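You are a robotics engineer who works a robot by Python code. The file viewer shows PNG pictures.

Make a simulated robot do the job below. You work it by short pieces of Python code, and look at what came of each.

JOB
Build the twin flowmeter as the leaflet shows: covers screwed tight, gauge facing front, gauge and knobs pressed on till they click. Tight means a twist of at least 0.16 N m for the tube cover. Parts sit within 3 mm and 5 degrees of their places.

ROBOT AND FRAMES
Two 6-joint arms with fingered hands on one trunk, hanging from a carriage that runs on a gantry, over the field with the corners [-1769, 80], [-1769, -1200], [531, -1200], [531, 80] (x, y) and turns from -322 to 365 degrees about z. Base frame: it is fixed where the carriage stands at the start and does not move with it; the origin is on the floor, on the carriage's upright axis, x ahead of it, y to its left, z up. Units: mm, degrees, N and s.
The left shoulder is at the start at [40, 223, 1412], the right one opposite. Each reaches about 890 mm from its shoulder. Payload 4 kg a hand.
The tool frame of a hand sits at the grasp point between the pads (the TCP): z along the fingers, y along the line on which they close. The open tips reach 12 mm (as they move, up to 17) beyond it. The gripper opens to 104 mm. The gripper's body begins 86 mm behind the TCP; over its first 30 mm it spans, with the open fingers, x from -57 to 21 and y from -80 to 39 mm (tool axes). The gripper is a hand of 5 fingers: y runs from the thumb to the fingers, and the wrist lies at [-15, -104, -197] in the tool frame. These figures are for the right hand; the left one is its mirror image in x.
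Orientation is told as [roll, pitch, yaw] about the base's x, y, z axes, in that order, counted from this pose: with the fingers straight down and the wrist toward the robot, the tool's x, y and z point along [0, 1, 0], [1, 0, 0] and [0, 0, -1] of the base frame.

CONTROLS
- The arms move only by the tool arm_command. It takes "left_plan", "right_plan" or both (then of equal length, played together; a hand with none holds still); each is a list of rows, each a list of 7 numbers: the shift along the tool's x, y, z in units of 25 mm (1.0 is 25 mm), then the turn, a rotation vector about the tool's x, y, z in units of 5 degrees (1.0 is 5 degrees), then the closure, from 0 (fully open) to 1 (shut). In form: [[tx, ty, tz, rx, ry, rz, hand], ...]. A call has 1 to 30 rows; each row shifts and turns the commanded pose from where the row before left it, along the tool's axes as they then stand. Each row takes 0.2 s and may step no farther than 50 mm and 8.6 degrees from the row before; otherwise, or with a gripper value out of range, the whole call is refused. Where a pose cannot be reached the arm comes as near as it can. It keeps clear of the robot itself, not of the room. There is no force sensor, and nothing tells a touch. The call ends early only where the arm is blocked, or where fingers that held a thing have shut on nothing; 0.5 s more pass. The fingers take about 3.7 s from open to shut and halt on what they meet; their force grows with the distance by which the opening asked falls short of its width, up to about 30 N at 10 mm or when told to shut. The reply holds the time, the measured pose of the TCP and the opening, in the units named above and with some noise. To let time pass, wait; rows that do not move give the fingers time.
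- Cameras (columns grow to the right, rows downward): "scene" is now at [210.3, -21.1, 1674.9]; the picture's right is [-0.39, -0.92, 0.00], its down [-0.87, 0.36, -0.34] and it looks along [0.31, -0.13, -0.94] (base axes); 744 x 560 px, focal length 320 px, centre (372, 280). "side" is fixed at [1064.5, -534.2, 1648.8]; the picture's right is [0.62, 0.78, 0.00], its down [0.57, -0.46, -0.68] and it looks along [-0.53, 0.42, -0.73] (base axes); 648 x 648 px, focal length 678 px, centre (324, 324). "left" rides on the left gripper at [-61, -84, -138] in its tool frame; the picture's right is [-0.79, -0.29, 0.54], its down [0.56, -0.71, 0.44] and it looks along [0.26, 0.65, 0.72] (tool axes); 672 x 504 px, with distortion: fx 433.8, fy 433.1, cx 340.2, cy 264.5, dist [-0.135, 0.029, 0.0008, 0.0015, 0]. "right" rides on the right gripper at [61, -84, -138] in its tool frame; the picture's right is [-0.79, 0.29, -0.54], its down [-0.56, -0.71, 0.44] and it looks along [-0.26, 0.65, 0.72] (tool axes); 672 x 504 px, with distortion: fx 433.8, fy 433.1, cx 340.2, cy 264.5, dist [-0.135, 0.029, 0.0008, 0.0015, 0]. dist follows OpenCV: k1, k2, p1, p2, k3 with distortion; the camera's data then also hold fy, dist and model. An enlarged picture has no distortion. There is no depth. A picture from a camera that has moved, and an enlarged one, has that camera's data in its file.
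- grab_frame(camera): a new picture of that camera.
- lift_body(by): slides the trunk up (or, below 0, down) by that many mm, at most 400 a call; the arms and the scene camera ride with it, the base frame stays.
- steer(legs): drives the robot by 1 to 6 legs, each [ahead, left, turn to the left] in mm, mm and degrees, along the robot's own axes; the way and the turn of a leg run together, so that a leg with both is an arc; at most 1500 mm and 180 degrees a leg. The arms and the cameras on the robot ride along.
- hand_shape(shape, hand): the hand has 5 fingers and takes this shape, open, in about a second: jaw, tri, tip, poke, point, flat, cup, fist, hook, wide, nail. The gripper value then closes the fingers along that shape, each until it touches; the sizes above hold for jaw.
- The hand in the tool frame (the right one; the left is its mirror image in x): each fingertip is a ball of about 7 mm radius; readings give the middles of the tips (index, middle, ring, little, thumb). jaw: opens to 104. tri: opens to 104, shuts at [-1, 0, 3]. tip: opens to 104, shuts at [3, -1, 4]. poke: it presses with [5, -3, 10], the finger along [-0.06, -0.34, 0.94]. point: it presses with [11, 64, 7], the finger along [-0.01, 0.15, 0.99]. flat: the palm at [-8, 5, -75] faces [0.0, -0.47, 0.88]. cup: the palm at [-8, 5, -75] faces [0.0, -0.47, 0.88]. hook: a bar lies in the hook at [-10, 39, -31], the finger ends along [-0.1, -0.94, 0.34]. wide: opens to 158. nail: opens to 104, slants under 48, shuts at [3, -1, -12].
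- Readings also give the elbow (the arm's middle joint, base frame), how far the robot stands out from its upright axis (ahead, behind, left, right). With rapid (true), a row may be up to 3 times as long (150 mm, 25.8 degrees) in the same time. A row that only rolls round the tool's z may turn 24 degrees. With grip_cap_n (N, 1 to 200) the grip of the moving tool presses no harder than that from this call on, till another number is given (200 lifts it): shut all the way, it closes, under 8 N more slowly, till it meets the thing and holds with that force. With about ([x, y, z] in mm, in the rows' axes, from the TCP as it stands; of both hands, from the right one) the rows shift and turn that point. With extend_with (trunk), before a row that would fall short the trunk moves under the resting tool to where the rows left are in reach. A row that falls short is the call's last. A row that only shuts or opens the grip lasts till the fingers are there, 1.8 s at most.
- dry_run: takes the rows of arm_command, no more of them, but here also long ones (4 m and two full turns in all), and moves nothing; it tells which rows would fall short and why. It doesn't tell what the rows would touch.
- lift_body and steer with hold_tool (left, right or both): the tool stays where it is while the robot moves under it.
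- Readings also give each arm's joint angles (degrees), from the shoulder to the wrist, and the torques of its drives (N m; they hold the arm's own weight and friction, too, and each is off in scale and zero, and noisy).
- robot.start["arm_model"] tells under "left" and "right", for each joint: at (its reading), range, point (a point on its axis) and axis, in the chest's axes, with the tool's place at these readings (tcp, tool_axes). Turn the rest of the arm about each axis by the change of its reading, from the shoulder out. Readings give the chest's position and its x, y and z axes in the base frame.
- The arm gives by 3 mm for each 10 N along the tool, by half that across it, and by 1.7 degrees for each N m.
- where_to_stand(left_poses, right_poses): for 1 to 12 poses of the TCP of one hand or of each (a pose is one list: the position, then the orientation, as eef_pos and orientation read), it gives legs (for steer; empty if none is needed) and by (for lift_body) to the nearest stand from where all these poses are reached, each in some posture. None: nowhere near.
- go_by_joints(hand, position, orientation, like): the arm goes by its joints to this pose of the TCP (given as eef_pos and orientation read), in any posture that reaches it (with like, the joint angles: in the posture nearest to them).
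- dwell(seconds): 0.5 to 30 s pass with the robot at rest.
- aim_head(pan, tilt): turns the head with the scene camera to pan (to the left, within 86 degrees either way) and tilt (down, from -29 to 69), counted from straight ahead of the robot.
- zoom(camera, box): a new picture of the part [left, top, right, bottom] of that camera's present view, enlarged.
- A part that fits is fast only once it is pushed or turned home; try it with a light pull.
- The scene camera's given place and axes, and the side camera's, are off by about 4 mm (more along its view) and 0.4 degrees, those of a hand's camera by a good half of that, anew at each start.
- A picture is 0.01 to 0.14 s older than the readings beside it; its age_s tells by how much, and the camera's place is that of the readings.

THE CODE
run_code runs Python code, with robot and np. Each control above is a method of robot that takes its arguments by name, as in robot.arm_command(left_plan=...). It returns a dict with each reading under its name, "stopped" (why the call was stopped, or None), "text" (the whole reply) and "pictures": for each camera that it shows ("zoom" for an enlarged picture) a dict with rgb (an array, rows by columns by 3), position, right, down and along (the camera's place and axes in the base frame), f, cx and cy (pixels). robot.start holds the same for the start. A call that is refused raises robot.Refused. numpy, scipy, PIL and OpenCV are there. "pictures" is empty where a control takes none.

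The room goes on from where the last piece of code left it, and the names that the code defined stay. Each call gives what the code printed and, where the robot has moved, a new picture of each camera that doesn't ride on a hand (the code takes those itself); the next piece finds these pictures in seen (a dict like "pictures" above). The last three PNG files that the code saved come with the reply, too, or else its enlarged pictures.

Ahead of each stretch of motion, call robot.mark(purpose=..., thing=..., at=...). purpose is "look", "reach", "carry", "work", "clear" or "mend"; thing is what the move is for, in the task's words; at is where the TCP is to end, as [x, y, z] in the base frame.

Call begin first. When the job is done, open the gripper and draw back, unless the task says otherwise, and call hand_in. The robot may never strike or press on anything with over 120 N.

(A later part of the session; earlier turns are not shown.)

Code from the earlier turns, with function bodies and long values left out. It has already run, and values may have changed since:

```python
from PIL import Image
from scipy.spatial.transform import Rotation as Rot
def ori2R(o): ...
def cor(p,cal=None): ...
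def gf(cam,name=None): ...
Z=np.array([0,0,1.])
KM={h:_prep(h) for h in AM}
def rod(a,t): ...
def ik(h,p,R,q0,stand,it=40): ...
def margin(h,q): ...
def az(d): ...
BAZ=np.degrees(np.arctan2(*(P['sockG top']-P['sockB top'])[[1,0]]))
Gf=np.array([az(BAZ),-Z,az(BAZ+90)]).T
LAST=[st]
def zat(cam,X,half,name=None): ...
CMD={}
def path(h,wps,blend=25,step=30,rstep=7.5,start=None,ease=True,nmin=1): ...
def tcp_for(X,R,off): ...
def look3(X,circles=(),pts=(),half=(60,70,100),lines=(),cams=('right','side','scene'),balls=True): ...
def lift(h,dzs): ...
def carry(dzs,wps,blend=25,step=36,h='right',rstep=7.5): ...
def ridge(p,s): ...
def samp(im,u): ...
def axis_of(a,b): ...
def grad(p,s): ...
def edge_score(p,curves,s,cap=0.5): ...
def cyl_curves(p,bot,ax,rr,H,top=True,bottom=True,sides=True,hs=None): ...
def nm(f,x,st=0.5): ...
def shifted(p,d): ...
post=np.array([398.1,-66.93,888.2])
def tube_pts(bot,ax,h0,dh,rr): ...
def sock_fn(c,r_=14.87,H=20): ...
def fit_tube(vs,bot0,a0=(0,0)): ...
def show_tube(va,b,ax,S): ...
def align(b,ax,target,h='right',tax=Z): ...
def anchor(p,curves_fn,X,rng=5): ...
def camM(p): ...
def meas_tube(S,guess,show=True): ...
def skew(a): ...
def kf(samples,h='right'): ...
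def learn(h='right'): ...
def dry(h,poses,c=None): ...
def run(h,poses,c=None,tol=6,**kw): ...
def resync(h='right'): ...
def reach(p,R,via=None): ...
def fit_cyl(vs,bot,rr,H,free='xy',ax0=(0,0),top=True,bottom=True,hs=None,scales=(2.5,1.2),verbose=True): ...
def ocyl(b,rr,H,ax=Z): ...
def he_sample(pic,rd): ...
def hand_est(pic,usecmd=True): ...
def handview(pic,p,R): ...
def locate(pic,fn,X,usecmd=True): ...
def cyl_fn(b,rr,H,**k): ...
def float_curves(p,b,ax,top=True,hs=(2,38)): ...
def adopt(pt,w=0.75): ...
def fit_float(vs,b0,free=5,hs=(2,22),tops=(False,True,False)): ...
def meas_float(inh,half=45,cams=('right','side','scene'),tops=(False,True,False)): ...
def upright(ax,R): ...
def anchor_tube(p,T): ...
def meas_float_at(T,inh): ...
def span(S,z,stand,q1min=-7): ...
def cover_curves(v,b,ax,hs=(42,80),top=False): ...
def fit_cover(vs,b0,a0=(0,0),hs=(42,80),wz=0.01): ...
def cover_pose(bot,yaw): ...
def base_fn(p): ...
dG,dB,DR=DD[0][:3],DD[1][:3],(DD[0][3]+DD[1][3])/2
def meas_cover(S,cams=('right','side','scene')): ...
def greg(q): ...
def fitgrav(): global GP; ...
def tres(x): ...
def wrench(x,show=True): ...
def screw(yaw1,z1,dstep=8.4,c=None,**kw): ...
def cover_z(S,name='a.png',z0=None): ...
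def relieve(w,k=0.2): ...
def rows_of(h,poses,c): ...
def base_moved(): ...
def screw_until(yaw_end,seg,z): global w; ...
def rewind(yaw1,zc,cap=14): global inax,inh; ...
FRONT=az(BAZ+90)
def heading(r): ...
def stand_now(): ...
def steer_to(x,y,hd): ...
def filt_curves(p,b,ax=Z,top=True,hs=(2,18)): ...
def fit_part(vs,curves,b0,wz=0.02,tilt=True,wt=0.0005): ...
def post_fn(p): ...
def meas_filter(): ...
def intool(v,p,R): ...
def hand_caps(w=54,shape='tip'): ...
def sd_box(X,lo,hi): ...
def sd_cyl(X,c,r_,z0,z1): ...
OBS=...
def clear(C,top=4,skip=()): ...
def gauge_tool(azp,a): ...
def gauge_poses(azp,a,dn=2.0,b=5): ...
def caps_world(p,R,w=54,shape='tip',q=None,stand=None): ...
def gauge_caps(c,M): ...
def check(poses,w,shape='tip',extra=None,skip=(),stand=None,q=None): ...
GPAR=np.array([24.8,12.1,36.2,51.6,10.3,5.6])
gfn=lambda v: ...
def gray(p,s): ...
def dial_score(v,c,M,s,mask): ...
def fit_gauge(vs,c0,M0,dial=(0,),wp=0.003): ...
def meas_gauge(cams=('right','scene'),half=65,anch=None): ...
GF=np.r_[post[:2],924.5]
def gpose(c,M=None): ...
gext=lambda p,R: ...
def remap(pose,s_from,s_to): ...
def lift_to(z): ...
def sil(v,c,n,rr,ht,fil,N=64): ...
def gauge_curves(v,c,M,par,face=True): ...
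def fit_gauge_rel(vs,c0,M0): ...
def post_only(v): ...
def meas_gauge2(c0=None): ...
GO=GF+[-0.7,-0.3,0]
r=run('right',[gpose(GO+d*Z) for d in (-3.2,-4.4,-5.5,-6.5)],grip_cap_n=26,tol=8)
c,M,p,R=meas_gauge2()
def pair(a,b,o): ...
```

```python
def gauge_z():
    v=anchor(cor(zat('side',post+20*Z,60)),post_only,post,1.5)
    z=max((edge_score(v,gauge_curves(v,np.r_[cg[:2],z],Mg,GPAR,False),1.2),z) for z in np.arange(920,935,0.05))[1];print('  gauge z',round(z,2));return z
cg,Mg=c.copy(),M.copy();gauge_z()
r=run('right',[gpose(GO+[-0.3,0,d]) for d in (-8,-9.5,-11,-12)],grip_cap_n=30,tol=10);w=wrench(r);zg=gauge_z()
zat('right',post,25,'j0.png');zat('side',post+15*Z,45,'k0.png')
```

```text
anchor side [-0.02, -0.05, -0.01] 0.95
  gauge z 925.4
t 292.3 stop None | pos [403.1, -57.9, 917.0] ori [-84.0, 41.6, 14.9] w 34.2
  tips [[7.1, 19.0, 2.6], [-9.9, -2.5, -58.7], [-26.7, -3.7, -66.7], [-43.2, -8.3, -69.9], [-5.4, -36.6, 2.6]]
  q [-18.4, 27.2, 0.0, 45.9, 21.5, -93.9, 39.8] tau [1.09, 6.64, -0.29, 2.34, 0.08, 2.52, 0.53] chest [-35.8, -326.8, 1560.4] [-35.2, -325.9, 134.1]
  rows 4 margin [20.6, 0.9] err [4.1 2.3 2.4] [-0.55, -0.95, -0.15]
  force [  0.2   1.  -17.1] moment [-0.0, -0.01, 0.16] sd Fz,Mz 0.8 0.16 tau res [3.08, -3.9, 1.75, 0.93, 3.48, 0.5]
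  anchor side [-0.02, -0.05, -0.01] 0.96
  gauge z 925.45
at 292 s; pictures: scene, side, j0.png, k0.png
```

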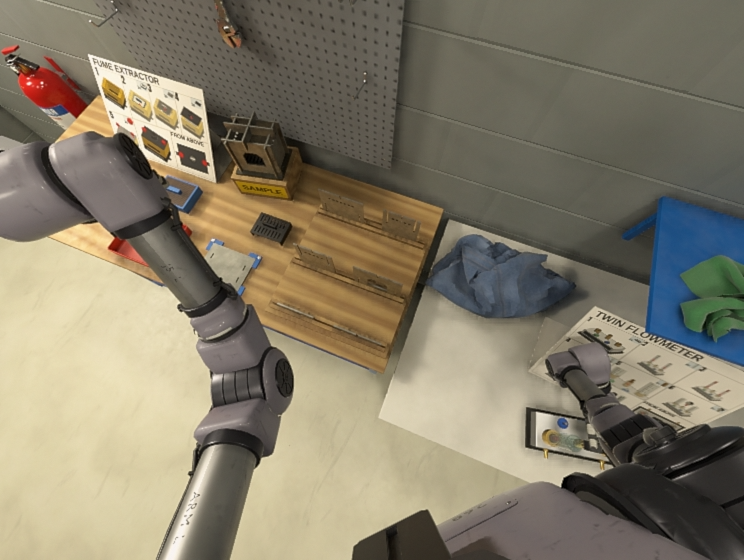

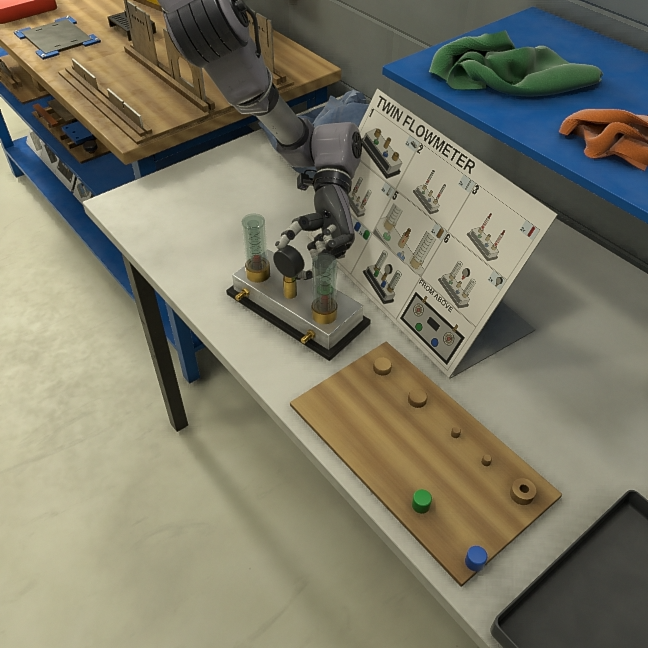

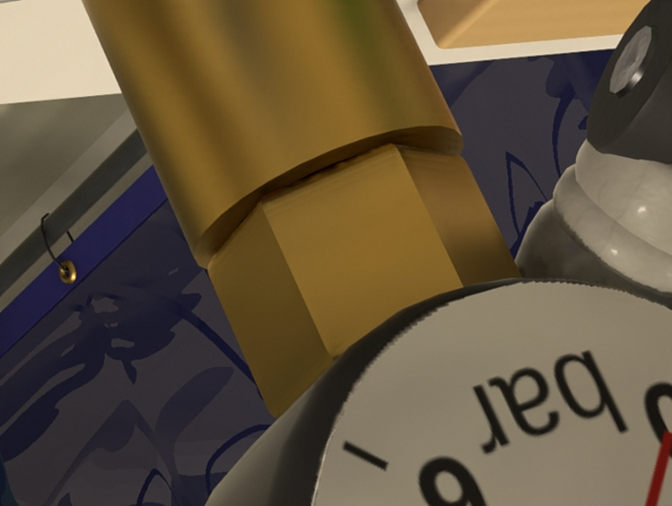

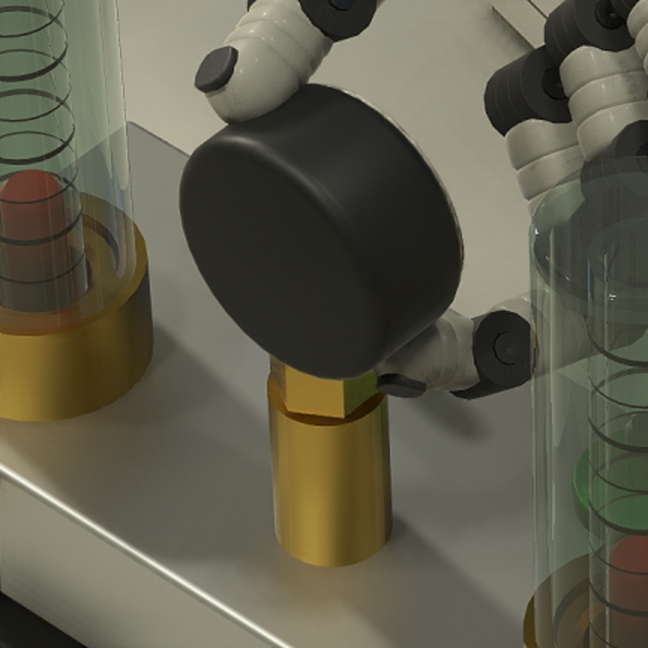

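```python
d=-4
r=run('right',[gpose(GO+[0,0,d_]) for d_ in (-10,-7,-4)],grip_cap_n=20,tol=10);w=wrench(r);z_=gauge_z()
for k in range(4):
    if w[2]>2.8 or z_>zg+0.8: break
    dn=d+np.clip((3.6-w[2])/2.2,0.8,5)
    r=run('right',[gpose(GO+[0,0,d_]) for d_ in np.linspace(d,dn,4)[1:]],tol=10);d=dn;w=wrench(r);z_=gauge_z();print('d',d)
zat('right',post,25,'a.png');zat('side',post+15*Z,45,'b.png')
```

```text
t 293.3 stop None | pos [400.9, -58.5, 921.2] ori [-83.2, 41.9, 15.6] w 37.3
  tips [[8.0, 22.5, 4.2], [-9.9, -2.5, -58.7], [-26.7, -3.7, -66.7], [-43.2, -8.3, -69.9], [-2.4, -32.4, 3.3]]
  q [-20.6, 27.8, 0.0, 50.1, 22.8, -95.1, 40.8] tau [-1.06, 9.78, -0.26, 2.49, -0.26, -0.15, 0.17] chest [-35.9, -327.0, 1560.3] [-35.1, -325.9, 134.1]
  rows 3 margin [19.6, 2.2] err [ 1.6  1.7 -1.4] [-0.05, -0.5, 0.01]
  force [-2.   1.4 -3. ] moment [0.02, 0.13, -0.17] sd Fz,Mz 0.8 0.16 tau res [1.27, -0.67, 1.72, 0.59, 0.81, 0.14]
  anchor side [-0.02, -0.05, -0.02] 0.95
  gauge z 925.4
t 294.1 stop None | pos [399.8, -58.7, 923.4] ori [-82.9, 42.2, 15.8] w 37.4
  tips [[7.6, 24.6, 3.9], [-9.9, -2.5, -58.7], [-26.7, -3.7, -66.7], [-43.2, -8.3, -69.9], [-2.5, -31.7, 3.3]]
  q [-21.4, 28.0, 0.0, 51.6, 23.3, -95.5, 41.2] tau [-1.05, 10.53, -0.32, 1.64, -0.53, -1.09, 0.12] chest [-36.0, -327.1, 1560.3] [-35.1, -325.9, 134.1]
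  rows 3 margin [18.9, 1.8] err [ 0.5  1.5 -2.2] [0.08, -0.15, 0.01]
  force [-2.3  1.4  1.4] moment [-0.01, 0.04, -0.25] sd Fz,Mz 0.8 0.16 tau res [1.4, 0.12, 0.81, 0.32, -0.13, 0.09]
  anchor side [-0.02, -0.05, -0.01] 0.95
  gauge z 925.45
d -0.9933155946821963
t 294.8 stop None | pos [398.7, -59.1, 923.9] ori [-82.8, 42.2, 15.9] w 38.2
  tips [[7.7, 25.7, 3.8], [-9.9, -2.5, -58.7], [-26.7, -3.7, -66.7], [-43.2, -8.3, -69.9], [-3.7, -31.0, 3.3]]
  q [-21.7, 28.1, 0.0, 52.2, 23.5, -95.7, 41.4] tau [-1.96, 10.4, -0.03, 1.12, -0.5, -1.33, -0.05] chest [-36.1, -327.0, 1560.3] [-35.1, -325.9, 134.1]
  rows 3 margin [18.7, 1.5] err [-0.6  1.1 -2.7] [0.15, -0.13, 0.04]
  force [-1.6  0.2  2.1] moment [-0.05, 0.12, -0.2] sd Fz,Mz 0.8 0.16 tau res [0.53, 0.01, 0.26, 0.35, -0.37, -0.08]
  anchor side [-0.02, -0.05, -0.02] 0.95
  gauge z 925.4
d 0.02294948013100928
t 295.7 stop None | pos [400.3, -59.2, 925.4] ori [-82.7, 42.3, 16.0] w 38.8
  tips [[8.1, 26.9, 4.6], [-9.9, -2.5, -58.7], [-26.7, -3.7, -66.7], [-43.2, -8.3, -69.9], [-2.3, -30.4, 3.2]]
  q [-22.1, 28.3, 0.0, 52.9, 23.9, -95.9, 41.5] tau [-4.09, 11.99, -0.07, 0.72, -1.25, -2.42, -0.22] chest [-36.4, -327.1, 1560.3] [-35.2, -325.9, 134.1]
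  rows 3 margin [18.6, 1.3] err [ 1.  1. -2.] [0.2, -0.01, 0.08]
  force [-0.5 -0.5  7.6] moment [0.04, 0.0, 0.06] sd Fz,Mz 0.8 0.16 tau res [-1.54, 1.59, -0.16, -0.4, -1.46, -0.25]
  anchor side [-0.01, -0.05, -0.02] 0.95
  gauge z 925.4
d 0.8229494801310093
at 296 s; pictures: scene, side, a.png, b.png
```

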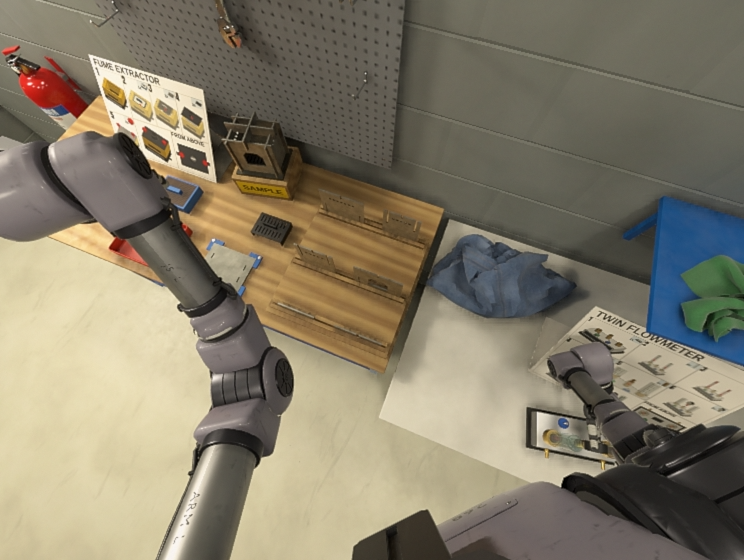

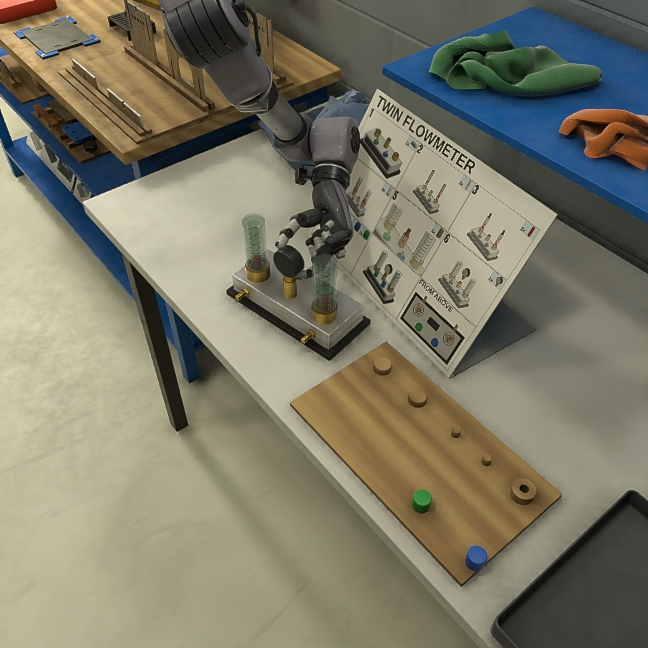

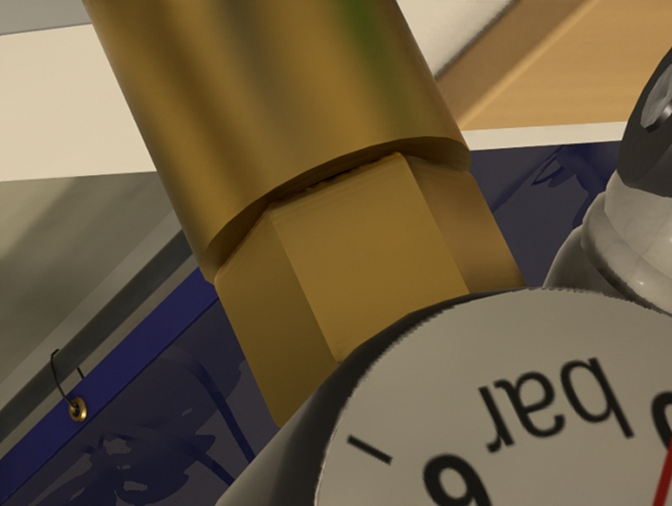

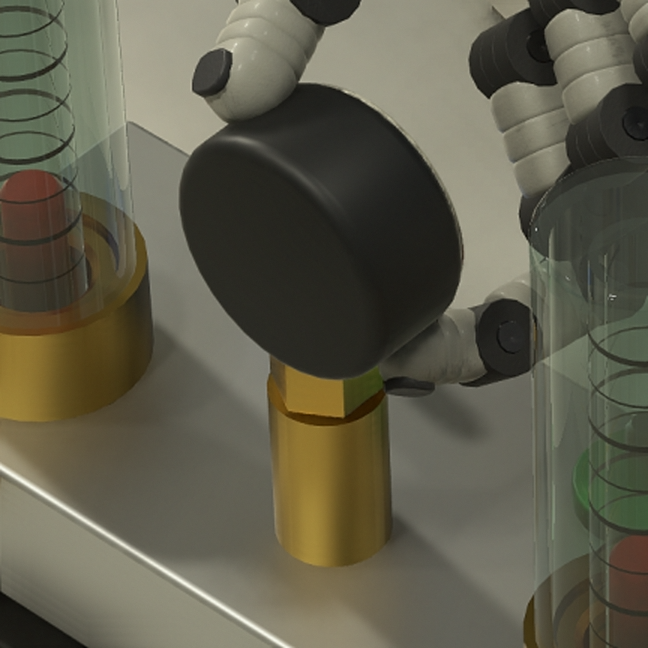

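```python
GS=np.r_[post[:2],925.4]
def sd_gauge(X):
    Y=(X-GS)@Gf;return np.minimum(sd_cyl(Y,(0,0),25,-12,12.5),sd_cyl(X,post,10.4,888,902))
OBS['gauge']=sd_gauge
L_=az(BAZ);p0,R0_=gpose(GO+[0,0,-1.0]);out=[]
for f1 in (8,14,20):
  for l1 in (6,12,18):
    for u1 in (6,14):
      for wd in (62,72):
        wp=[p0,p0+f1*FRONT+l1*L_+u1*Z,p0+f1*FRONT+l1*L_+38*Z,p0+(f1-14)*FRONT+l1*0.5*L_+75*Z,p0-40*FRONT+115*Z]
        ps=path('right',[(w_,R0_) for w_ in wp[1:]],8,step=7,start=(p0,R0_),ease=False);ck=check(ps,wd);out.append((ck[0][0],f1,l1,u1,wd,ck[:3]))
for o in sorted(out,reverse=True)[:8]: print(o)
for nme,D_ in (('G',dG),('B',dB)):
  for shape,off in (('tip',[3,-1.5,0]),('tri',[-1,0,0])):
    print(nme,shape)
    for tilt in (0,12,22):
        s=''
        for yaw in range(-20,230,20):
            R_=rod(L_,np.radians(-tilt))@ori2R([0,0,yaw]);p_=np.r_[D_[:2],872]-R_@(np.array(off)+[0,0,3.5])
            cl=clear(caps_world(p_,R_,32,shape),1,('stems','block'))[0];s+=f' {yaw}:{cl[0]:.0f}'
        print('  ',tilt,s)
```

```text
(10.2, 20, 12, 14, 72, [(10.2, 'gauge', 'index', 8), (10.5, 'gauge', 'index', 9), (10.6, 'gauge', 'thumb', 0)])
(9.7, 20, 18, 14, 72, [(9.7, 'gauge', 'thumb', 0), (9.9, 'gauge', 'thumb', 1), (10.8, 'gauge', 'thumb', 2)])
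(9.2, 14, 18, 14, 72, [(9.2, 'covG', 'index', 4), (9.2, 'covG', 'index', 5), (9.2, 'covG', 'index', 6)])
(8.3, 20, 12, 6, 72, [(8.3, 'gauge', 'thumb', 1), (9.0, 'gauge', 'thumb', 0), (9.1, 'gauge', 'thumb', 2)])
(8.0, 14, 12, 6, 72, [(8.0, 'gauge', 'index', 7), (8.2, 'gauge', 'index', 8), (8.2, 'gauge', 'thumb', 1)])
(7.9, 14, 12, 14, 72, [(7.9, 'gauge', 'index', 7), (8.4, 'gauge', 'index', 6), (8.4, 'gauge', 'index', 8)])
(7.2, 8, 12, 14, 72, [(7.2, 'gauge', 'index', 6), (7.4, 'gauge', 'index', 5), (7.7, 'gauge', 'index', 7)])
(7.2, 8, 12, 6, 72, [(7.2, 'gauge', 'index', 6), (7.5, 'gauge', 'index', 7), (7.6, 'gauge', 'index', 5)])
G tip
   0  -20:-17 0:-16 20:-22 40:-21 60:-21 80:-12 100:-3 120:-18 140:-28 160:-17 180:-0 200:6 220:-5
   12  -20:-11 0:-9 20:-15 40:-10 60:-6 80:-6 100:1 120:-11 140:-10 160:1 180:14 200:15 220:4
   22  -20:-4 0:1 20:-7 40:-0 60:4 80:5 100:8 120:1 140:3 160:9 180:15 200:18 220:10
G tri
   0  -20:-19 0:-13 20:-22 40:-19 60:-20 80:-15 100:-2 120:-14 140:-28 160:-21 180:-4 200:2 220:-8
   12  -20:-10 0:-6 20:-11 40:-8 60:-4 80:-9 100:-0 120:-10 140:-13 160:-3 180:10 200:11 220:2
   22  -20:-4 0:4 20:-3 40:2 60:6 80:4 100:6 120:1 140:0 160:6 180:11 200:15 220:9
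B tip
   0  -20:-18 0:-16 20:-20 40:-18 60:-28 80:-19 100:-2 120:-13 140:-19 160:-9 180:5 200:-1 220:-10
   12  -20:-9 0:-6 20:-14 40:-8 60:-11 80:-11 100:-1 120:-7 140:-4 160:7 180:16 200:7 220:-1
   22  -20:-2 0:0 20:-4 40:2 60:2 80:1 100:6 120:5 140:9 160:16 180:16 200:8 220:3
B tri
   0  -20:-15 0:-12 20:-18 40:-15 60:-28 80:-23 100:-6 120:-10 140:-21 160:-13 180:1 200:-4 220:-11
   12  -20:-6 0:-2 20:-11 40:-6 60:-10 80:-14 100:-3 120:-6 140:-8 160:3 180:12 200:4 220:-3
   22  -20:1 0:2 20:-0 40:5 60:3 80:-1 100:6 120:4 140:6 160:12 180:12 200:6 220:2
at 296 s; pictures: none, as the robot has not moved
```

```python
print(CMD['right']); print(stand_now())
print({k:(v if not hasattr(v,'shape') else v.shape) for k,v in (OBS.items() if isinstance(OBS,dict) else enumerate(OBS))})
```

```text
[array([399.3, -60.2, 927.4]), array([[-0.7,  0.7,  0.2],
       [-0.1,  0.2, -1. ],
       [-0.7, -0.7, -0.1]]), 1.0]
(-36.4, -327.1, 1560.3, np.float64(133.99519826063343))
{'tray': <function <lambda> at 0x7f28f78e9bc0>, 'trayfloor': <function <lambda> at 0x7f28f78ea700>, 'board': <function <lambda> at 0x7f28f78ea840>, 'table': <function <lambda> at 0x7f28f78ea480>, 'blue': <function <lambda> at 0x7f28f78ea8e0>, 'green': <function <lambda> at 0x7f28f78eaac0>, 'holder': <function <lambda> at 0x7f28f78e85e0>, 'covB': <function <lambda> at 0x7f28f78e8c20>, 'covG': <function <lambda> at 0x7f28f78e8ea0>, 'colB': <function <lambda> at 0x7f28f78ea5c0>, 'colG': <function <lambda> at 0x7f28f78ea020>, 'post': <function <lambda> at 0x7f28f78e93a0>, 'stems': <function <lambda> at 0x7f28f78ebce0>, 'block': <function <lambda> at 0x7f28f78ea340>, 'leaflet': <function <lambda> at 0x7f28f78eb420>, 'shelf': <function <lambda> at 0x7f28f75da700>, 'cloth': <function <lambda> at 0x7f28f78ea520>, 'gauge':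 <function sd_gauge at 0x7f28f75da020>}
at 296 s; pictures: none, as the robot has not moved
```

```python
a=gf('scene');b=gf('side')
Image.fromarray(a['rgb']).save('a.png');Image.fromarray(b['rgb']).save('b.png')
KG=np.array([800.4,-149.7,811.4]);KB=np.array([900.3,-152.0,811.4])
v=zat('side',(KG+KB)/2,80,'c.png')
```

```text
at 296 s; pictures: a.png, b.png, c.png
```

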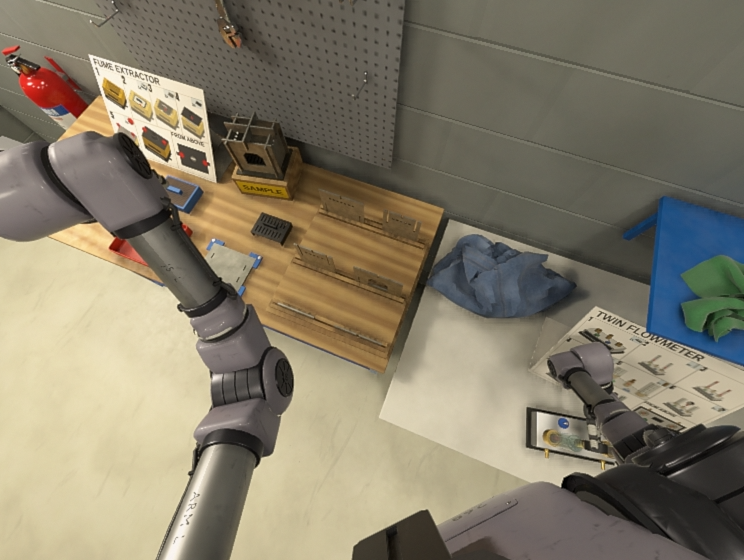

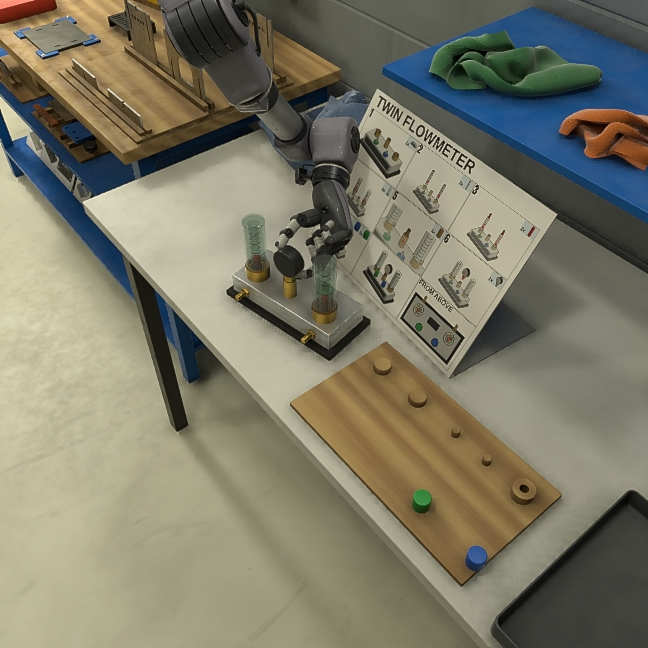

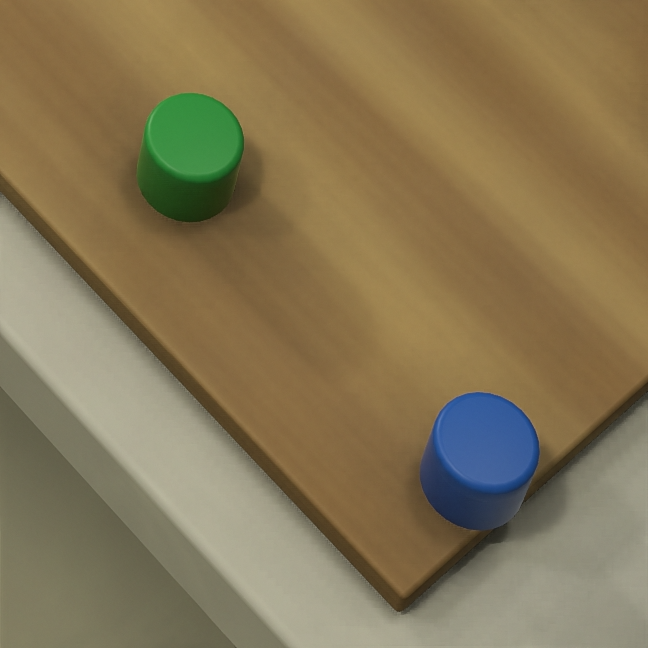

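```python
import time
L_=az(BAZ)
OFFK=np.array([3,-1.5,3.6])
def Rk(yaw,tilt): # tilt about the closing line
    return ori2R([0,0,yaw])@rod(np.array([0,1.,0]),np.radians(tilt))
for t in (12,-12):
    print(t,Rk(191,t)[:,2], (rod(L_,np.radians(-12))@ori2R([0,0,191]))[:,2])
print(KM['right']['rng'])
r=LAST[-1]
print({k:r[k] for k in r if k not in('pictures','text')})
for S,nm_ in ((dG,'G'),(dB,'B')):
  for shape in ('tip','tri'):
    for t in (8,12,16,20):
        row=[]
        for yaw in (150,160,170,175,180,185,190,200,210):
            R=Rk(yaw,t);p=tcp_for(S+12*Z,R,OFFK)
            c=clear(caps_world(p,R,36,shape),1,('stems','block'))[0];row.append('%d:%.0f %s/%s'%(yaw,c[0],c[1][:4],c[2][:3]))
        print(nm_,shape,t,row)
```

```text
12 [ 0.  -0.2 -1. ] [ 0.  -0.2 -1. ]
-12 [-0.   0.2 -1. ] [ 0.  -0.2 -1. ]
[[ -66.  170.]
 [ -23.  147.]
 [   0.    0.]
 [   2.  144.]
 [-164.  164.]
 [-115.  115.]
 [-172.  172.]]
{'stopped': None, 'clock': 295.7, 'left_eef_pos': [-581.3, -27.0, 1376.1], 'left_orientation': [-0.1, 0.1, 134.0], 'left_gripper_width': 103.8, 'left_shape': 'jaw', 'left_fingertips': [[-11.8, 58.1, 2.3], [9.4, 59.2, 4.0], [30.4, 59.0, 0.2], [55.7, 54.8, -18.0], [-0.7, -59.6, 1.6]], 'left_joint angles': [43.6, -16.1, 0.0, 101.2, -16.6, -107.4, -3.2], 'left_joint torques': [18.38, -2.89, 1.53, 5.53, -0.49, 0.8, 0.27], 'left_elbow': [-329.0, -204.7, 1343.6], 'right_eef_pos': [400.3, -59.2, 925.4], 'right_orientation': [-82.7, 42.3, 16.0], 'right_gripper_width': 38.8, 'right_shape': 'tip', 'right_fingertips': [[8.1, 26.9, 4.6], [-9.9, -2.5, -58.7], [-26.7, -3.7, -66.7], [-43.2, -8.3, -69.9], [-2.3, -30.4, 3.2]], 'right_joint angles': [-22.1, 28.3, 0.0, 52.9, 23.9, -95.9, 41.5], 'right_joint torques': [-4.09, 11.99, -0.07, 0.72, -1.25, -2.42, -0.22], 'right_elbow':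 [274.5, -91.7, 1268.6], "right joints allow a turn about the tool's z of": [30.0, -60.0], 'trunk travel left (down, up)': [-733.0, 67.0], 'robot x, y, heading': [-35.2, -325.9, 134.1], 'stands out': [671.0, 131.0, 292.0, 594.0], 'chest position': [-36.4, -327.1, 1560.3], 'chest axes': [[-0.6946, 0.7194, 0.0], [-0.7194, -0.6946, 0.0003], [0.0002, 0.0002, 1.0]], 'head pan, tilt': [-22.7, 70.1]}
G tip 8 ['150:-13 covG/thu', '160:-5 covG/thu', '170:3 covG/thu', '175:6 covG/thu', '180:10 covG/thu', '185:14 covG/thu', '190:18 covG/thu', '200:12 gaug/ind', '210:5 gaug/ind']
G tip 12 ['150:-8 covG/thu', '160:-0 covG/thu', '170:7 covG/thu', '175:11 covG/thu', '180:14 covG/thu', '185:16 colG/thu', '190:18 colG/thu', '200:14 gaug/ind', '210:8 gaug/ind']
G tip 16 ['150:-4 covG/thu', '160:4 covG/thu', '170:9 covG/thu', '175:12 covG/thu', '180:14 colG/thu', '185:16 colG/thu', '190:18 colG/thu', '200:16 post/ind', '210:11 gaug/ind']
G tip 20 ['150:-0 covG/thu', '160:5 covG/thu', '170:10 colG/thu', '175:12 colG/thu', '180:14 colG/thu', '185:16 colG/thu', '190:18 colG/thu', '200:17 post/ind', '210:12 post/ind']
G tri 8 ['150:-13 covG/thu', '160:-5 covG/thu', '170:3 covG/thu', '175:6 covG/thu', '180:10 covG/thu', '185:14 covG/thu', '190:18 covG/thu', '200:12 gaug/ind', '210:5 gaug/ind']
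G tri 12 ['150:-8 covG/thu', '160:-0 covG/thu', '170:7 covG/thu', '175:11 covG/thu', '180:14 covG/thu', '185:16 colG/thu', '190:18 colG/thu', '200:14 gaug/ind', '210:8 gaug/ind']
G tri 16 ['150:-4 covG/thu', '160:4 covG/thu', '170:9 covG/thu', '175:12 covG/thu', '180:14 colG/thu', '185:16 colG/thu', '190:18 colG/thu', '200:16 post/ind', '210:11 gaug/ind']
G tri 20 ['150:-0 covG/thu', '160:5 covG/thu', '170:10 colG/thu', '175:12 colG/thu', '180:14 colG/thu', '185:16 colG/thu', '190:18 colG/thu', '200:17 post/ind', '210:12 post/ind']
B tip 8 ['150:-8 gaug/thu', '160:-0 gaug/thu', '170:8 gaug/thu', '175:12 gaug/thu', '180:16 colB/ind', '185:13 colB/ind', '190:10 covB/ind', '200:5 covB/ind', '210:-1 covB/ind']
B tip 12 ['150:-4 gaug/thu', '160:4 gaug/thu', '170:12 gaug/thu', '175:16 gaug/thu', '180:16 colB/ind', '185:13 colB/ind', '190:11 colB/ind', '200:6 covB/ind', '210:1 covB/ind']
B tip 16 ['150:0 gaug/thu', '160:9 gaug/thu', '170:17 gaug/thu', '175:18 colB/ind', '180:16 colB/ind', '185:13 colB/ind', '190:11 colB/ind', '200:7 colB/ind', '210:2 covB/ind']
B tip 20 ['150:4 gaug/thu', '160:13 gaug/thu', '170:19 post/thu', '175:18 colB/ind', '180:16 colB/ind', '185:13 colB/ind', '190:11 colB/ind', '200:7 colB/ind', '210:3 covB/ind']
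B tri 8 ['150:-8 gaug/thu', '160:-0 gaug/thu', '170:8 gaug/thu', '175:12 gaug/thu', '180:16 colB/ind', '185:13 colB/ind', '190:10 covB/ind', '200:5 covB/ind', '210:-1 covB/ind']
B tri 12 ['150:-4 gaug/thu', '160:4 gaug/thu', '170:12 gaug/thu', '175:16 gaug/thu', '180:16 colB/ind', '185:13 colB/ind', '190:11 colB/ind', '200:6 covB/ind', '210:1 covB/ind']
B tri 16 ['150:0 gaug/thu', '160:9 gaug/thu', '170:17 gaug/thu', '175:18 colB/ind', '180:16 colB/ind', '185:13 colB/ind', '190:11 colB/ind', '200:7 colB/ind', '210:2 covB/ind']
B tri 20 ['150:4 gaug/thu', '160:13 gaug/thu', '170:19 post/thu', '175:18 colB/ind', '180:16 colB/ind', '185:13 colB/ind', '190:11 colB/ind', '200:7 colB/ind', '210:3 covB/ind']
at 296 s; pictures: none, as the robot has not moved
```

```python
q_now=np.array(LAST[-1]['right_joint angles'])
TILT=10
def kpose(bot,yaw,tilt=None,h=13): 
    R=Rk(yaw,TILT if tilt is None else tilt);return tcp_for(np.array(bot)+h*Z,R,OFFK),R
seeds=[np.array(s,float) for s in ([20,30,0,70,20,-90,0],[40,20,0,50,20,-70,-30],[-10,30,0,90,30,-90,-40])]
def solve(p,R,st,q0=None):
    for s in ([q0] if q0 is not None else [])+seeds:
        q,ok=ik('right',p,R,s,st,30)
        if ok: return q
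    return None
def qscore(q):
    return min(margin('right',q),q[1]+8,65-q[1],q[3]-12)
t0=time.time();res=[]
for z in (1412,1480,1560):
  for hd in (120,134,150,165):
    for x in (300,380,460,525):
      for y in (-650,-570,-490,-410,-330):
        st=(x,y,z,hd);qs=[];q=None
        for bot,yaw in ((dG,190),(dB,180),(dB+130*Z,180)):
            q=solve(*kpose(bot,yaw),st,q)
            if q is None: break
            qs.append(q)
        if q is None: continue
        s=min(qscore(q) for q in qs)
        if s<3: continue
        ok=[]
        for yaw in (190,170,150,130,110,90):
            qa=solve(*kpose(KB,yaw),st)
            if qa is not None and qscore(qa)>5: ok.append((yaw,round(qscore(qa))))
        res.append((round(s),st,ok))
  print(z,time.time()-t0)
for r_ in sorted(res,key=lambda a:-a[0]):
    if r_[2]: print(r_)
```

```text
1412 2.419996500015259
1480 5.255800485610962
1560 8.936743259429932
(31, (525, -570, 1560, 150), [(90, 24)])
(27, (460, -570, 1412, 134), [(150, 12)])
(26, (460, -650, 1412, 134), [(150, 6), (130, 16), (110, 7)])
(26, (380, -570, 1480, 134), [(90, 21)])
(26, (525, -490, 1480, 150), [(190, 15), (170, 13), (150, 9)])
(25, (380, -490, 1480, 134), [(90, 12)])
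(25, (525, -490, 1560, 150), [(90, 18)])
(24, (460, -570, 1480, 134), [(130, 15), (110, 17), (90, 9)])
(23, (525, -650, 1412, 134), [(190, 5), (150, 13), (130, 11)])
(23, (525, -570, 1480, 150), [(190, 12), (170, 12), (150, 13), (130, 11)])
(22, (300, -570, 1412, 120), [(90, 16)])
(22, (300, -490, 1412, 120), [(110, 6), (90, 9)])
(21, (380, -650, 1412, 134), [(90, 9)])
(21, (525, -650, 1480, 150), [(110, 14), (90, 6)])
(19, (525, -570, 1412, 134), [(170, 12)])
(19, (460, -490, 1480, 134), [(190, 16), (170, 17), (150, 18), (130, 15), (110, 9)])
(18, (380, -570, 1480, 120), [(110, 14), (90, 25)])
(18, (525, -570, 1480, 134), [(190, 15), (170, 14), (150, 13), (110, 12)])
(17, (525, -410, 1480, 150), [(190, 7), (170, 6)])
(17, (460, -490, 1560, 134), [(90, 21)])
(17, (525, -410, 1560, 150), [(90, 15)])
(16, (380, -570, 1412, 134), [(110, 8)])
(16, (380, -490, 1412, 134), [(190, 10), (170, 12), (130, 8)])
(14, (380, -570, 1412, 120), [(150, 7), (130, 15), (110, 14), (90, 6)])
(14, (380, -490, 1480, 120), [(130, 10), (90, 18)])
(14, (380, -410, 1480, 134), [(90, 8)])
(14, (460, -490, 1480, 150), [(110, 9)])
(13, (525, -650, 1412, 150), [(190, 9), (150, 9)])
(13, (525, -410, 1480, 165), [(190, 9), (130, 8)])
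(12, (380, -490, 1412, 120), [(190, 5), (130, 14)])
(12, (525, -490, 1480, 134), [(190, 14), (170, 15), (130, 9)])
(12, (460, -410, 1480, 150), [(130, 5), (110, 6)])
(11, (460, -410, 1480, 134), [(190, 15), (170, 16), (150, 13), (130, 8)])
(11, (460, -410, 1560, 134), [(90, 23)])
(11, (525, -490, 1560, 134), [(130, 6), (110, 27), (90, 20)])
(10, (460, -570, 1412, 120), [(190, 7), (110, 10)])
(10, (460, -570, 1480, 120), [(150, 15), (130, 13), (110, 12), (90, 22)])
(9, (380, -410, 1480, 120), [(190, 17), (170, 13), (150, 16), (130, 10), (110, 18), (90, 10)])
(9, (460, -650, 1480, 150), [(90, 15)])
(8, (300, -410, 1412, 120), [(110, 13)])
(7, (460, -650, 1412, 120), [(170, 12), (150, 7), (90, 13)])
(7, (460, -570, 1480, 150), [(110, 17), (90, 5)])
(6, (380, -330, 1480, 134), [(90, 8)])
(6, (460, -330, 1480, 150), [(190, 9), (110, 8)])
(6, (525, -330, 1480, 165), [(130, 5)])
(5, (460, -490, 1560, 120), [(110, 14), (90, 30)])
(5, (525, -330, 1560, 150), [(90, 8)])
(4, (380, -410, 1412, 134), [(190, 6)])
(4, (460, -490, 1480, 120), [(190, 16), (170, 14), (150, 13), (130, 13), (90, 11)])
(3, (460, -490, 1412, 120), [(150, 12)])
at 296 s; pictures: none, as the robot has not moved
```

```python
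for st in ((480,-500,1480,140),(460,-480,1480,134),(500,-490,1490,145),(470,-490,1465,138)):
    print(st)
    for nm_,bot,yaw in (('KG',KG,190),('KGup',KG+60*Z,190),('KB',KB,180),('KBup',KB+60*Z,180),('dG',dG,190),('dGup',dG+140*Z,190),('dB',dB,180),('dBup',dB+140*Z,180),('mid',np.array([560,-20,900.]),190)):
        p,R=kpose(bot,yaw);q=solve(p,R,st)
        print('  ',nm_,q, None if q is None else clear(caps_world(p,R,40,'tip',q,st),3,('stems','green','blue')))
```

```text
(480, -500, 1480, 140)
   KG [ -50.9   49.9    0.    73.2  128.9  -46.8 -119.3] [(5.7, 'board', 'thumb'), (14.7, 'table', 'thumb'), (86.7, 'holder', 'little')]
   KGup [-64.3  48.7   0.   71.  -35.2  48.   40.4] [(65.7, 'board', 'thumb'), (74.7, 'table', 'thumb'), (111.9, 'holder', 'thumb')]
   KB [-38.   37.1   0.   18.7 -40.7  74.8  26.8] [(6.1, 'board', 'index'), (14.7, 'table', 'thumb'), (20.8, 'tray', 'thumb')]
   KBup [ -63.    56.8    0.    60.7  159.3  -55.7 -136.9] [(52.4, 'tray', 'thumb'), (66.1, 'board', 'index'), (74.7, 'table', 'thumb')]
   dG [ -8.   27.9   0.   89.4  64.7 -67.  -57.4] [(11.5, 'block', 'thumb'), (18.0, 'colG', 'thumb'), (18.6, 'covG', 'thumb')]
   dGup [-15.9  47.    0.  115.4  73.2 -65.6 -34.1] [(42.6, 'covG', 'thumb'), (59.4, 'gauge', 'index'), (78.9, 'covB', 'index')]
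   dB [ -3.4  16.4   0.   89.6  49.4 -65.1 -45.3] [(11.7, 'block', 'thumb'), (15.4, 'colB', 'index'), (17.0, 'covB', 'index')]
   dBup [ -6.4  25.9   0.  115.5  51.8 -77.3 -24.5] [(41.7, 'covB', 'index'), (60.5, 'gauge', 'thumb'), (81.3, 'covG', 'thumb')]
   mid [-31.9  54.9   0.  100.5  92.3 -47.9 -61.5] [(27.7, 'covG', 'index'), (51.3, 'colG', 'index'), (60.8, 'block', 'index')]
(460, -480, 1480, 134)
   KG [ -48.1   50.2    0.    75.3  121.2  -49.  -115.8] [(5.7, 'board', 'thumb'), (14.7, 'table', 'thumb'), (86.7, 'holder', 'little')]
   KGup [-61.1  50.6   0.   70.7 -41.7  50.   43.2] [(65.7, 'board', 'thumb'), (74.7, 'table', 'thumb'), (111.9, 'holder', 'thumb')]
   KB [ -40.9   48.4    0.    44.4  134.9  -64.6 -132.8] [(6.1, 'board', 'index'), (14.7, 'table', 'thumb'), (20.8, 'tray', 'thumb')]
   KBup [ -60.7   59.3    0.    63.   153.9  -55.3 -134.4] [(52.4, 'tray', 'thumb'), (66.1, 'board', 'index'), (74.7, 'table', 'thumb')]
   dG [ -5.6  22.2   0.   90.2  59.3 -72.8 -60.1] [(11.5, 'block', 'thumb'), (18.0, 'colG', 'thumb'), (18.6, 'covG', 'thumb')]
   dGup [-10.7  36.9   0.  116.3  67.3 -77.3 -37.5] [(42.6, 'covG', 'thumb'), (59.4, 'gauge', 'index'), (78.9, 'covB', 'index')]
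   dB [ -2.1  10.5   0.   90.2  44.8 -69.8 -49.5] [(11.7, 'block', 'thumb'), (15.4, 'colB', 'index'), (17.0, 'covB', 'index')]
   dBup [ -3.6  16.5   0.  116.   46.6 -85.7 -30.5] [(41.7, 'covB', 'index'), (60.5, 'gauge', 'thumb'), (81.3, 'covG', 'thumb')]
   mid [-26.4  48.7   0.  101.7  84.6 -57.1 -61.2] [(27.7, 'covG', 'index'), (51.3, 'colG', 'index'), (60.8, 'block', 'index')]
(500, -490, 1490, 145)
   KG [ -53.4   46.2    0.    72.7  132.6  -44.  -122.5] [(5.7, 'board', 'thumb'), (14.7, 'table', 'thumb'), (86.7, 'holder', 'little')]
   KGup None None
   KB [-41.4  32.8   0.   19.8 -35.7  72.7  24.8] [(6.1, 'board', 'index'), (14.7, 'table', 'thumb'), (20.8, 'tray', 'thumb')]
   KBup None None
   dG [-12.6  29.7   0.   90.7  66.2 -60.9 -54.7] [(11.5, 'block', 'thumb'), (18.0, 'colG', 'thumb'), (18.6, 'covG', 'thumb')]
   dGup [-23.5  51.9   0.  117.3  73.1 -55.5 -30. ] [(42.6, 'covG', 'thumb'), (59.4, 'gauge', 'index'), (78.9, 'covB', 'index')]
   dB [ -6.9  18.1   0.   90.5  50.  -60.  -41.9] [(11.7, 'block', 'thumb'), (15.4, 'colB', 'index'), (17.0, 'covB', 'index')]
   dBup [-11.5  29.2   0.  116.9  51.3 -70.7 -20.1] [(41.7, 'covB', 'index'), (60.5, 'gauge', 'thumb'), (81.3, 'covG', 'thumb')]
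   mid [-38.6  56.5   0.  102.   94.6 -39.3 -60.6] [(27.7, 'covG', 'index'), (51.3, 'colG', 'index'), (60.8, 'block', 'index')]
(470, -490, 1465, 138)
   KG [ -54.2   53.     0.    77.4  130.8  -45.  -119.2] [(5.7, 'board', 'thumb'), (14.7, 'table', 'thumb'), (86.7, 'holder', 'little')]
   KGup None None
   KB [-44.6  39.3   0.   29.2 -38.4  71.1  29.4] [(6.1, 'board', 'index'), (14.7, 'table', 'thumb'), (20.8, 'tray', 'thumb')]
   KBup None None
   dG [ -9.1  27.6   0.   93.9  63.5 -69.2 -55.4] [(11.5, 'block', 'thumb'), (18.0, 'colG', 'thumb'), (18.6, 'covG', 'thumb')]
   dGup [-15.7  47.3   0.  118.7  73.  -67.6 -32.5] [(42.6, 'covG', 'thumb'), (59.4, 'gauge', 'index'), (78.9, 'covB', 'index')]
   dB [ -4.5  15.2   0.   94.   47.7 -68.2 -44.2] [(11.7, 'block', 'thumb'), (15.4, 'colB', 'index'), (17.0, 'covB', 'index')]
   dBup [ -6.   24.4   0.  118.7  51.  -81.  -23.9] [(41.7, 'covB', 'index'), (60.5, 'gauge', 'thumb'), (81.3, 'covG', 'thumb')]
   mid [-33.6  57.4   0.  104.3  92.3 -47.1 -59.6] [(27.7, 'covG', 'index'), (51.3, 'colG', 'index'), (60.8, 'block', 'index')]
at 296 s; pictures: none, as the robot has not moved
```

```python
def track(poses,q,st):
    qs=[]
    for p,R in poses:
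        q,ok=ik('right',p,R,q,st,25)
        if not ok: return None
        qs.append(q)
    return np.array(qs)
def back_path(S,yawS,K,yawK,step=45):
    a=kpose(S,yawS);up=kpose(S+135*Z,yawS);k=kpose(K,yawK)
    return [a]+path('right',[(up[0],up[1]),(up[0]+0.3*(k[0]-up[0])*[1,1,0],Rk(yawS+0.3*(yawK-yawS),TILT)),(k[0]+60*Z,k[1]),k],40,step,10,start=a,ease=False)
t0=time.time();res=[]
for z in (1412,1460,1510,1560):
  for hd in (110,122,134,146):
    for x in (380,450,520):
      for y in (-700,-640,-580,-520,-460):
        st=(x,y,z,hd)
        qG=solve(*kpose(dG,190),st)
        if qG is None or qscore(qG)<8: continue
        qB=solve(*kpose(dB,180),st,qG)
        if qB is None or qscore(qB)<8: continue
        for yk in (135,115,95):
            A=track(back_path(dB,180,KB,yk),qB,st)
            if A is None: continue
            B=track(back_path(dG,190,KG,yk),qG,st)
            if B is None: continue
            Q=np.vstack([A,B]);s=min(qscore(q) for q in Q)
            trav=np.abs(np.diff(A,axis=0)).sum()+np.abs(np.diff(B,axis=0)).sum()
            res.append((round(s),st,yk,round(trav),Q.min(0).round().tolist(),Q.max(0).round().tolist()))
print(time.time()-t0)
for r_ in sorted(res,key=lambda a:-a[0])[:30]: print(r_)
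```

```text
4.8999128341674805
(0, (450, -580, 1510, 122), 115, 1235, [-48.0, 5.0, 0.0, 31.0, 42.0, -93.0, -92.0], [35.0, 65.0, 0.0, 108.0, 158.0, -8.0, -15.0])
(-3, (450, -520, 1510, 122), 135, 1215, [-53.0, 2.0, 0.0, 38.0, 38.0, -94.0, -107.0], [16.0, 68.0, 0.0, 116.0, 156.0, -16.0, -30.0])
(-4, (380, -580, 1460, 110), 115, 1106, [-39.0, 0.0, 0.0, 39.0, 38.0, -105.0, -89.0], [37.0, 69.0, 0.0, 107.0, 133.0, -19.0, -31.0])
(-5, (380, -580, 1460, 110), 95, 1240, [-47.0, 0.0, 0.0, 39.0, 37.0, -105.0, -89.0], [37.0, 70.0, 0.0, 110.0, 134.0, -7.0, 32.0])
(-17, (380, -580, 1412, 110), 135, 1166, [-41.0, 0.0, 0.0, 47.0, 38.0, -111.0, -88.0], [31.0, 82.0, 0.0, 110.0, 141.0, -29.0, -34.0])
at 296 s; pictures: none, as the robot has not moved
```

```python
def qscore2(q): return min(margin('right',q),q[1]+8,68-q[1],q[3]-12,abs(q[5])-10)
t0=time.time();res=[]
for TILT,yG,yB in ((12,182,174),(18,178,166)):
 for z in (1380,1430,1480,1530):
  for hd in (85,95,105,115):
    for x in (330,400,470,525):
      for y in (-740,-680,-620,-560,-500):
        st=(x,y,z,hd)
        qB=solve(*kpose(dB+135*Z,yB),st)
        if qB is None or qscore2(qB)<4: continue
        qB=solve(*kpose(dB,yB),st,qB)
        if qB is None or qscore2(qB)<4: continue
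        qG=solve(*kpose(dG,yG),st,qB)
        if qG is None or qscore2(qG)<4: continue
        for yk in (150,130,110):
            A=track(back_path(dB,yB,KB,yk),qB,st)
            if A is None: continue
            B=track(back_path(dG,yG,KG,yk),qG,st)
            if B is None: continue
            Q=np.vstack([A,B]);s=min(qscore2(q) for q in Q)
            trav=np.abs(np.diff(A,axis=0)).sum()+np.abs(np.diff(B,axis=0)).sum()
            res.append((round(s),TILT,st,yk,round(trav),Q.min(0).round().tolist(),Q.max(0).round().tolist()))
print(time.time()-t0)
for r_ in sorted(res,key=lambda a:-a[0])[:20]: print(r_)
```

```text
8.829211235046387
(5, 18, (470, -560, 1480, 115), 130, 1077, [-37.0, -3.0, 0.0, 36.0, 36.0, -97.0, -84.0], [36.0, 63.0, 0.0, 108.0, 131.0, -32.0, -24.0])
(2, 18, (470, -560, 1480, 115), 110, 1142, [-45.0, -3.0, 0.0, 36.0, 36.0, -97.0, -73.0], [36.0, 66.0, 0.0, 111.0, 146.0, -15.0, -8.0])
(1, 12, (470, -620, 1430, 115), 150, 1006, [-26.0, -2.0, 0.0, 31.0, 36.0, -101.0, -87.0], [45.0, 67.0, 0.0, 103.0, 120.0, -48.0, -35.0])
(-5, 12, (400, -560, 1480, 115), 110, 1201, [-49.0, 3.0, 0.0, 44.0, 40.0, -97.0, -84.0], [25.0, 73.0, 0.0, 112.0, 158.0, -7.0, -19.0])
(-6, 12, (470, -620, 1430, 115), 130, 1099, [-39.0, -2.0, 0.0, 31.0, 36.0, -100.0, -78.0], [45.0, 74.0, 0.0, 107.0, 134.0, -27.0, -25.0])
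(-8, 12, (330, -620, 1380, 105), 110, 1082, [-34.0, 2.0, 0.0, 41.0, 40.0, -111.0, -81.0], [44.0, 76.0, 0.0, 103.0, 127.0, -24.0, -28.0])
(-8, 12, (330, -560, 1430, 105), 110, 1130, [-41.0, 0.0, 0.0, 38.0, 39.0, -108.0, -78.0], [29.0, 76.0, 0.0, 110.0, 136.0, -19.0, -28.0])
(-8, 12, (400, -620, 1430, 115), 130, 1155, [-38.0, 5.0, 0.0, 31.0, 42.0, -101.0, -89.0], [37.0, 76.0, 0.0, 104.0, 140.0, -29.0, -30.0])
(-10, 18, (470, -620, 1380, 115), 150, 1040, [-31.0, -0.0, 0.0, 45.0, 38.0, -106.0, -80.0], [42.0, 78.0, 0.0, 106.0, 134.0, -48.0, -22.0])
(-11, 12, (470, -620, 1430, 115), 110, 1294, [-51.0, -2.0, 0.0, 31.0, 36.0, -100.0, -78.0], [45.0, 79.0, 0.0, 111.0, 155.0, -5.0, 19.0])
(-11, 12, (400, -500, 1480, 115), 130, 1297, [-55.0, -0.0, 0.0, 39.0, 37.0, -98.0, -101.0], [12.0, 79.0, 0.0, 120.0, 160.0, -15.0, -26.0])
(-11, 18, (400, -620, 1430, 115), 110, 1274, [-44.0, 6.0, 0.0, 21.0, 45.0, -102.0, -81.0], [48.0, 79.0, 0.0, 105.0, 154.0, -17.0, -17.0])
(-17, 12, (400, -620, 1430, 115), 110, 1245, [-51.0, 5.0, 0.0, 43.0, 42.0, -101.0, -78.0], [37.0, 85.0, 0.0, 108.0, 162.0, -4.0, -16.0])
(-18, 12, (470, -620, 1380, 115), 150, 1138, [-42.0, -2.0, 0.0, 53.0, 36.0, -106.0, -84.0], [38.0, 86.0, 0.0, 109.0, 147.0, -35.0, -28.0])
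(-18, 12, (400, -560, 1430, 115), 150, 1221, [-47.0, 3.0, 0.0, 37.0, 40.0, -102.0, -103.0], [21.0, 86.0, 0.0, 114.0, 148.0, -33.0, -31.0])
(-19, 12, (330, -500, 1430, 105), 130, 1303, [-47.0, -2.0, 0.0, 29.0, 37.0, -110.0, -98.0], [16.0, 87.0, 0.0, 119.0, 149.0, -28.0, -31.0])
(-20, 12, (400, -620, 1380, 115), 150, 1197, [-41.0, 6.0, 0.0, 39.0, 42.0, -106.0, -95.0], [33.0, 88.0, 0.0, 107.0, 147.0, -41.0, -31.0])
(-20, 18, (400, -560, 1430, 115), 130, 1313, [-51.0, 4.0, 0.0, 36.0, 43.0, -103.0, -90.0], [24.0, 88.0, 0.0, 114.0, 163.0, -25.0, -19.0])
at 296 s; pictures: none, as the robot has not moved
```

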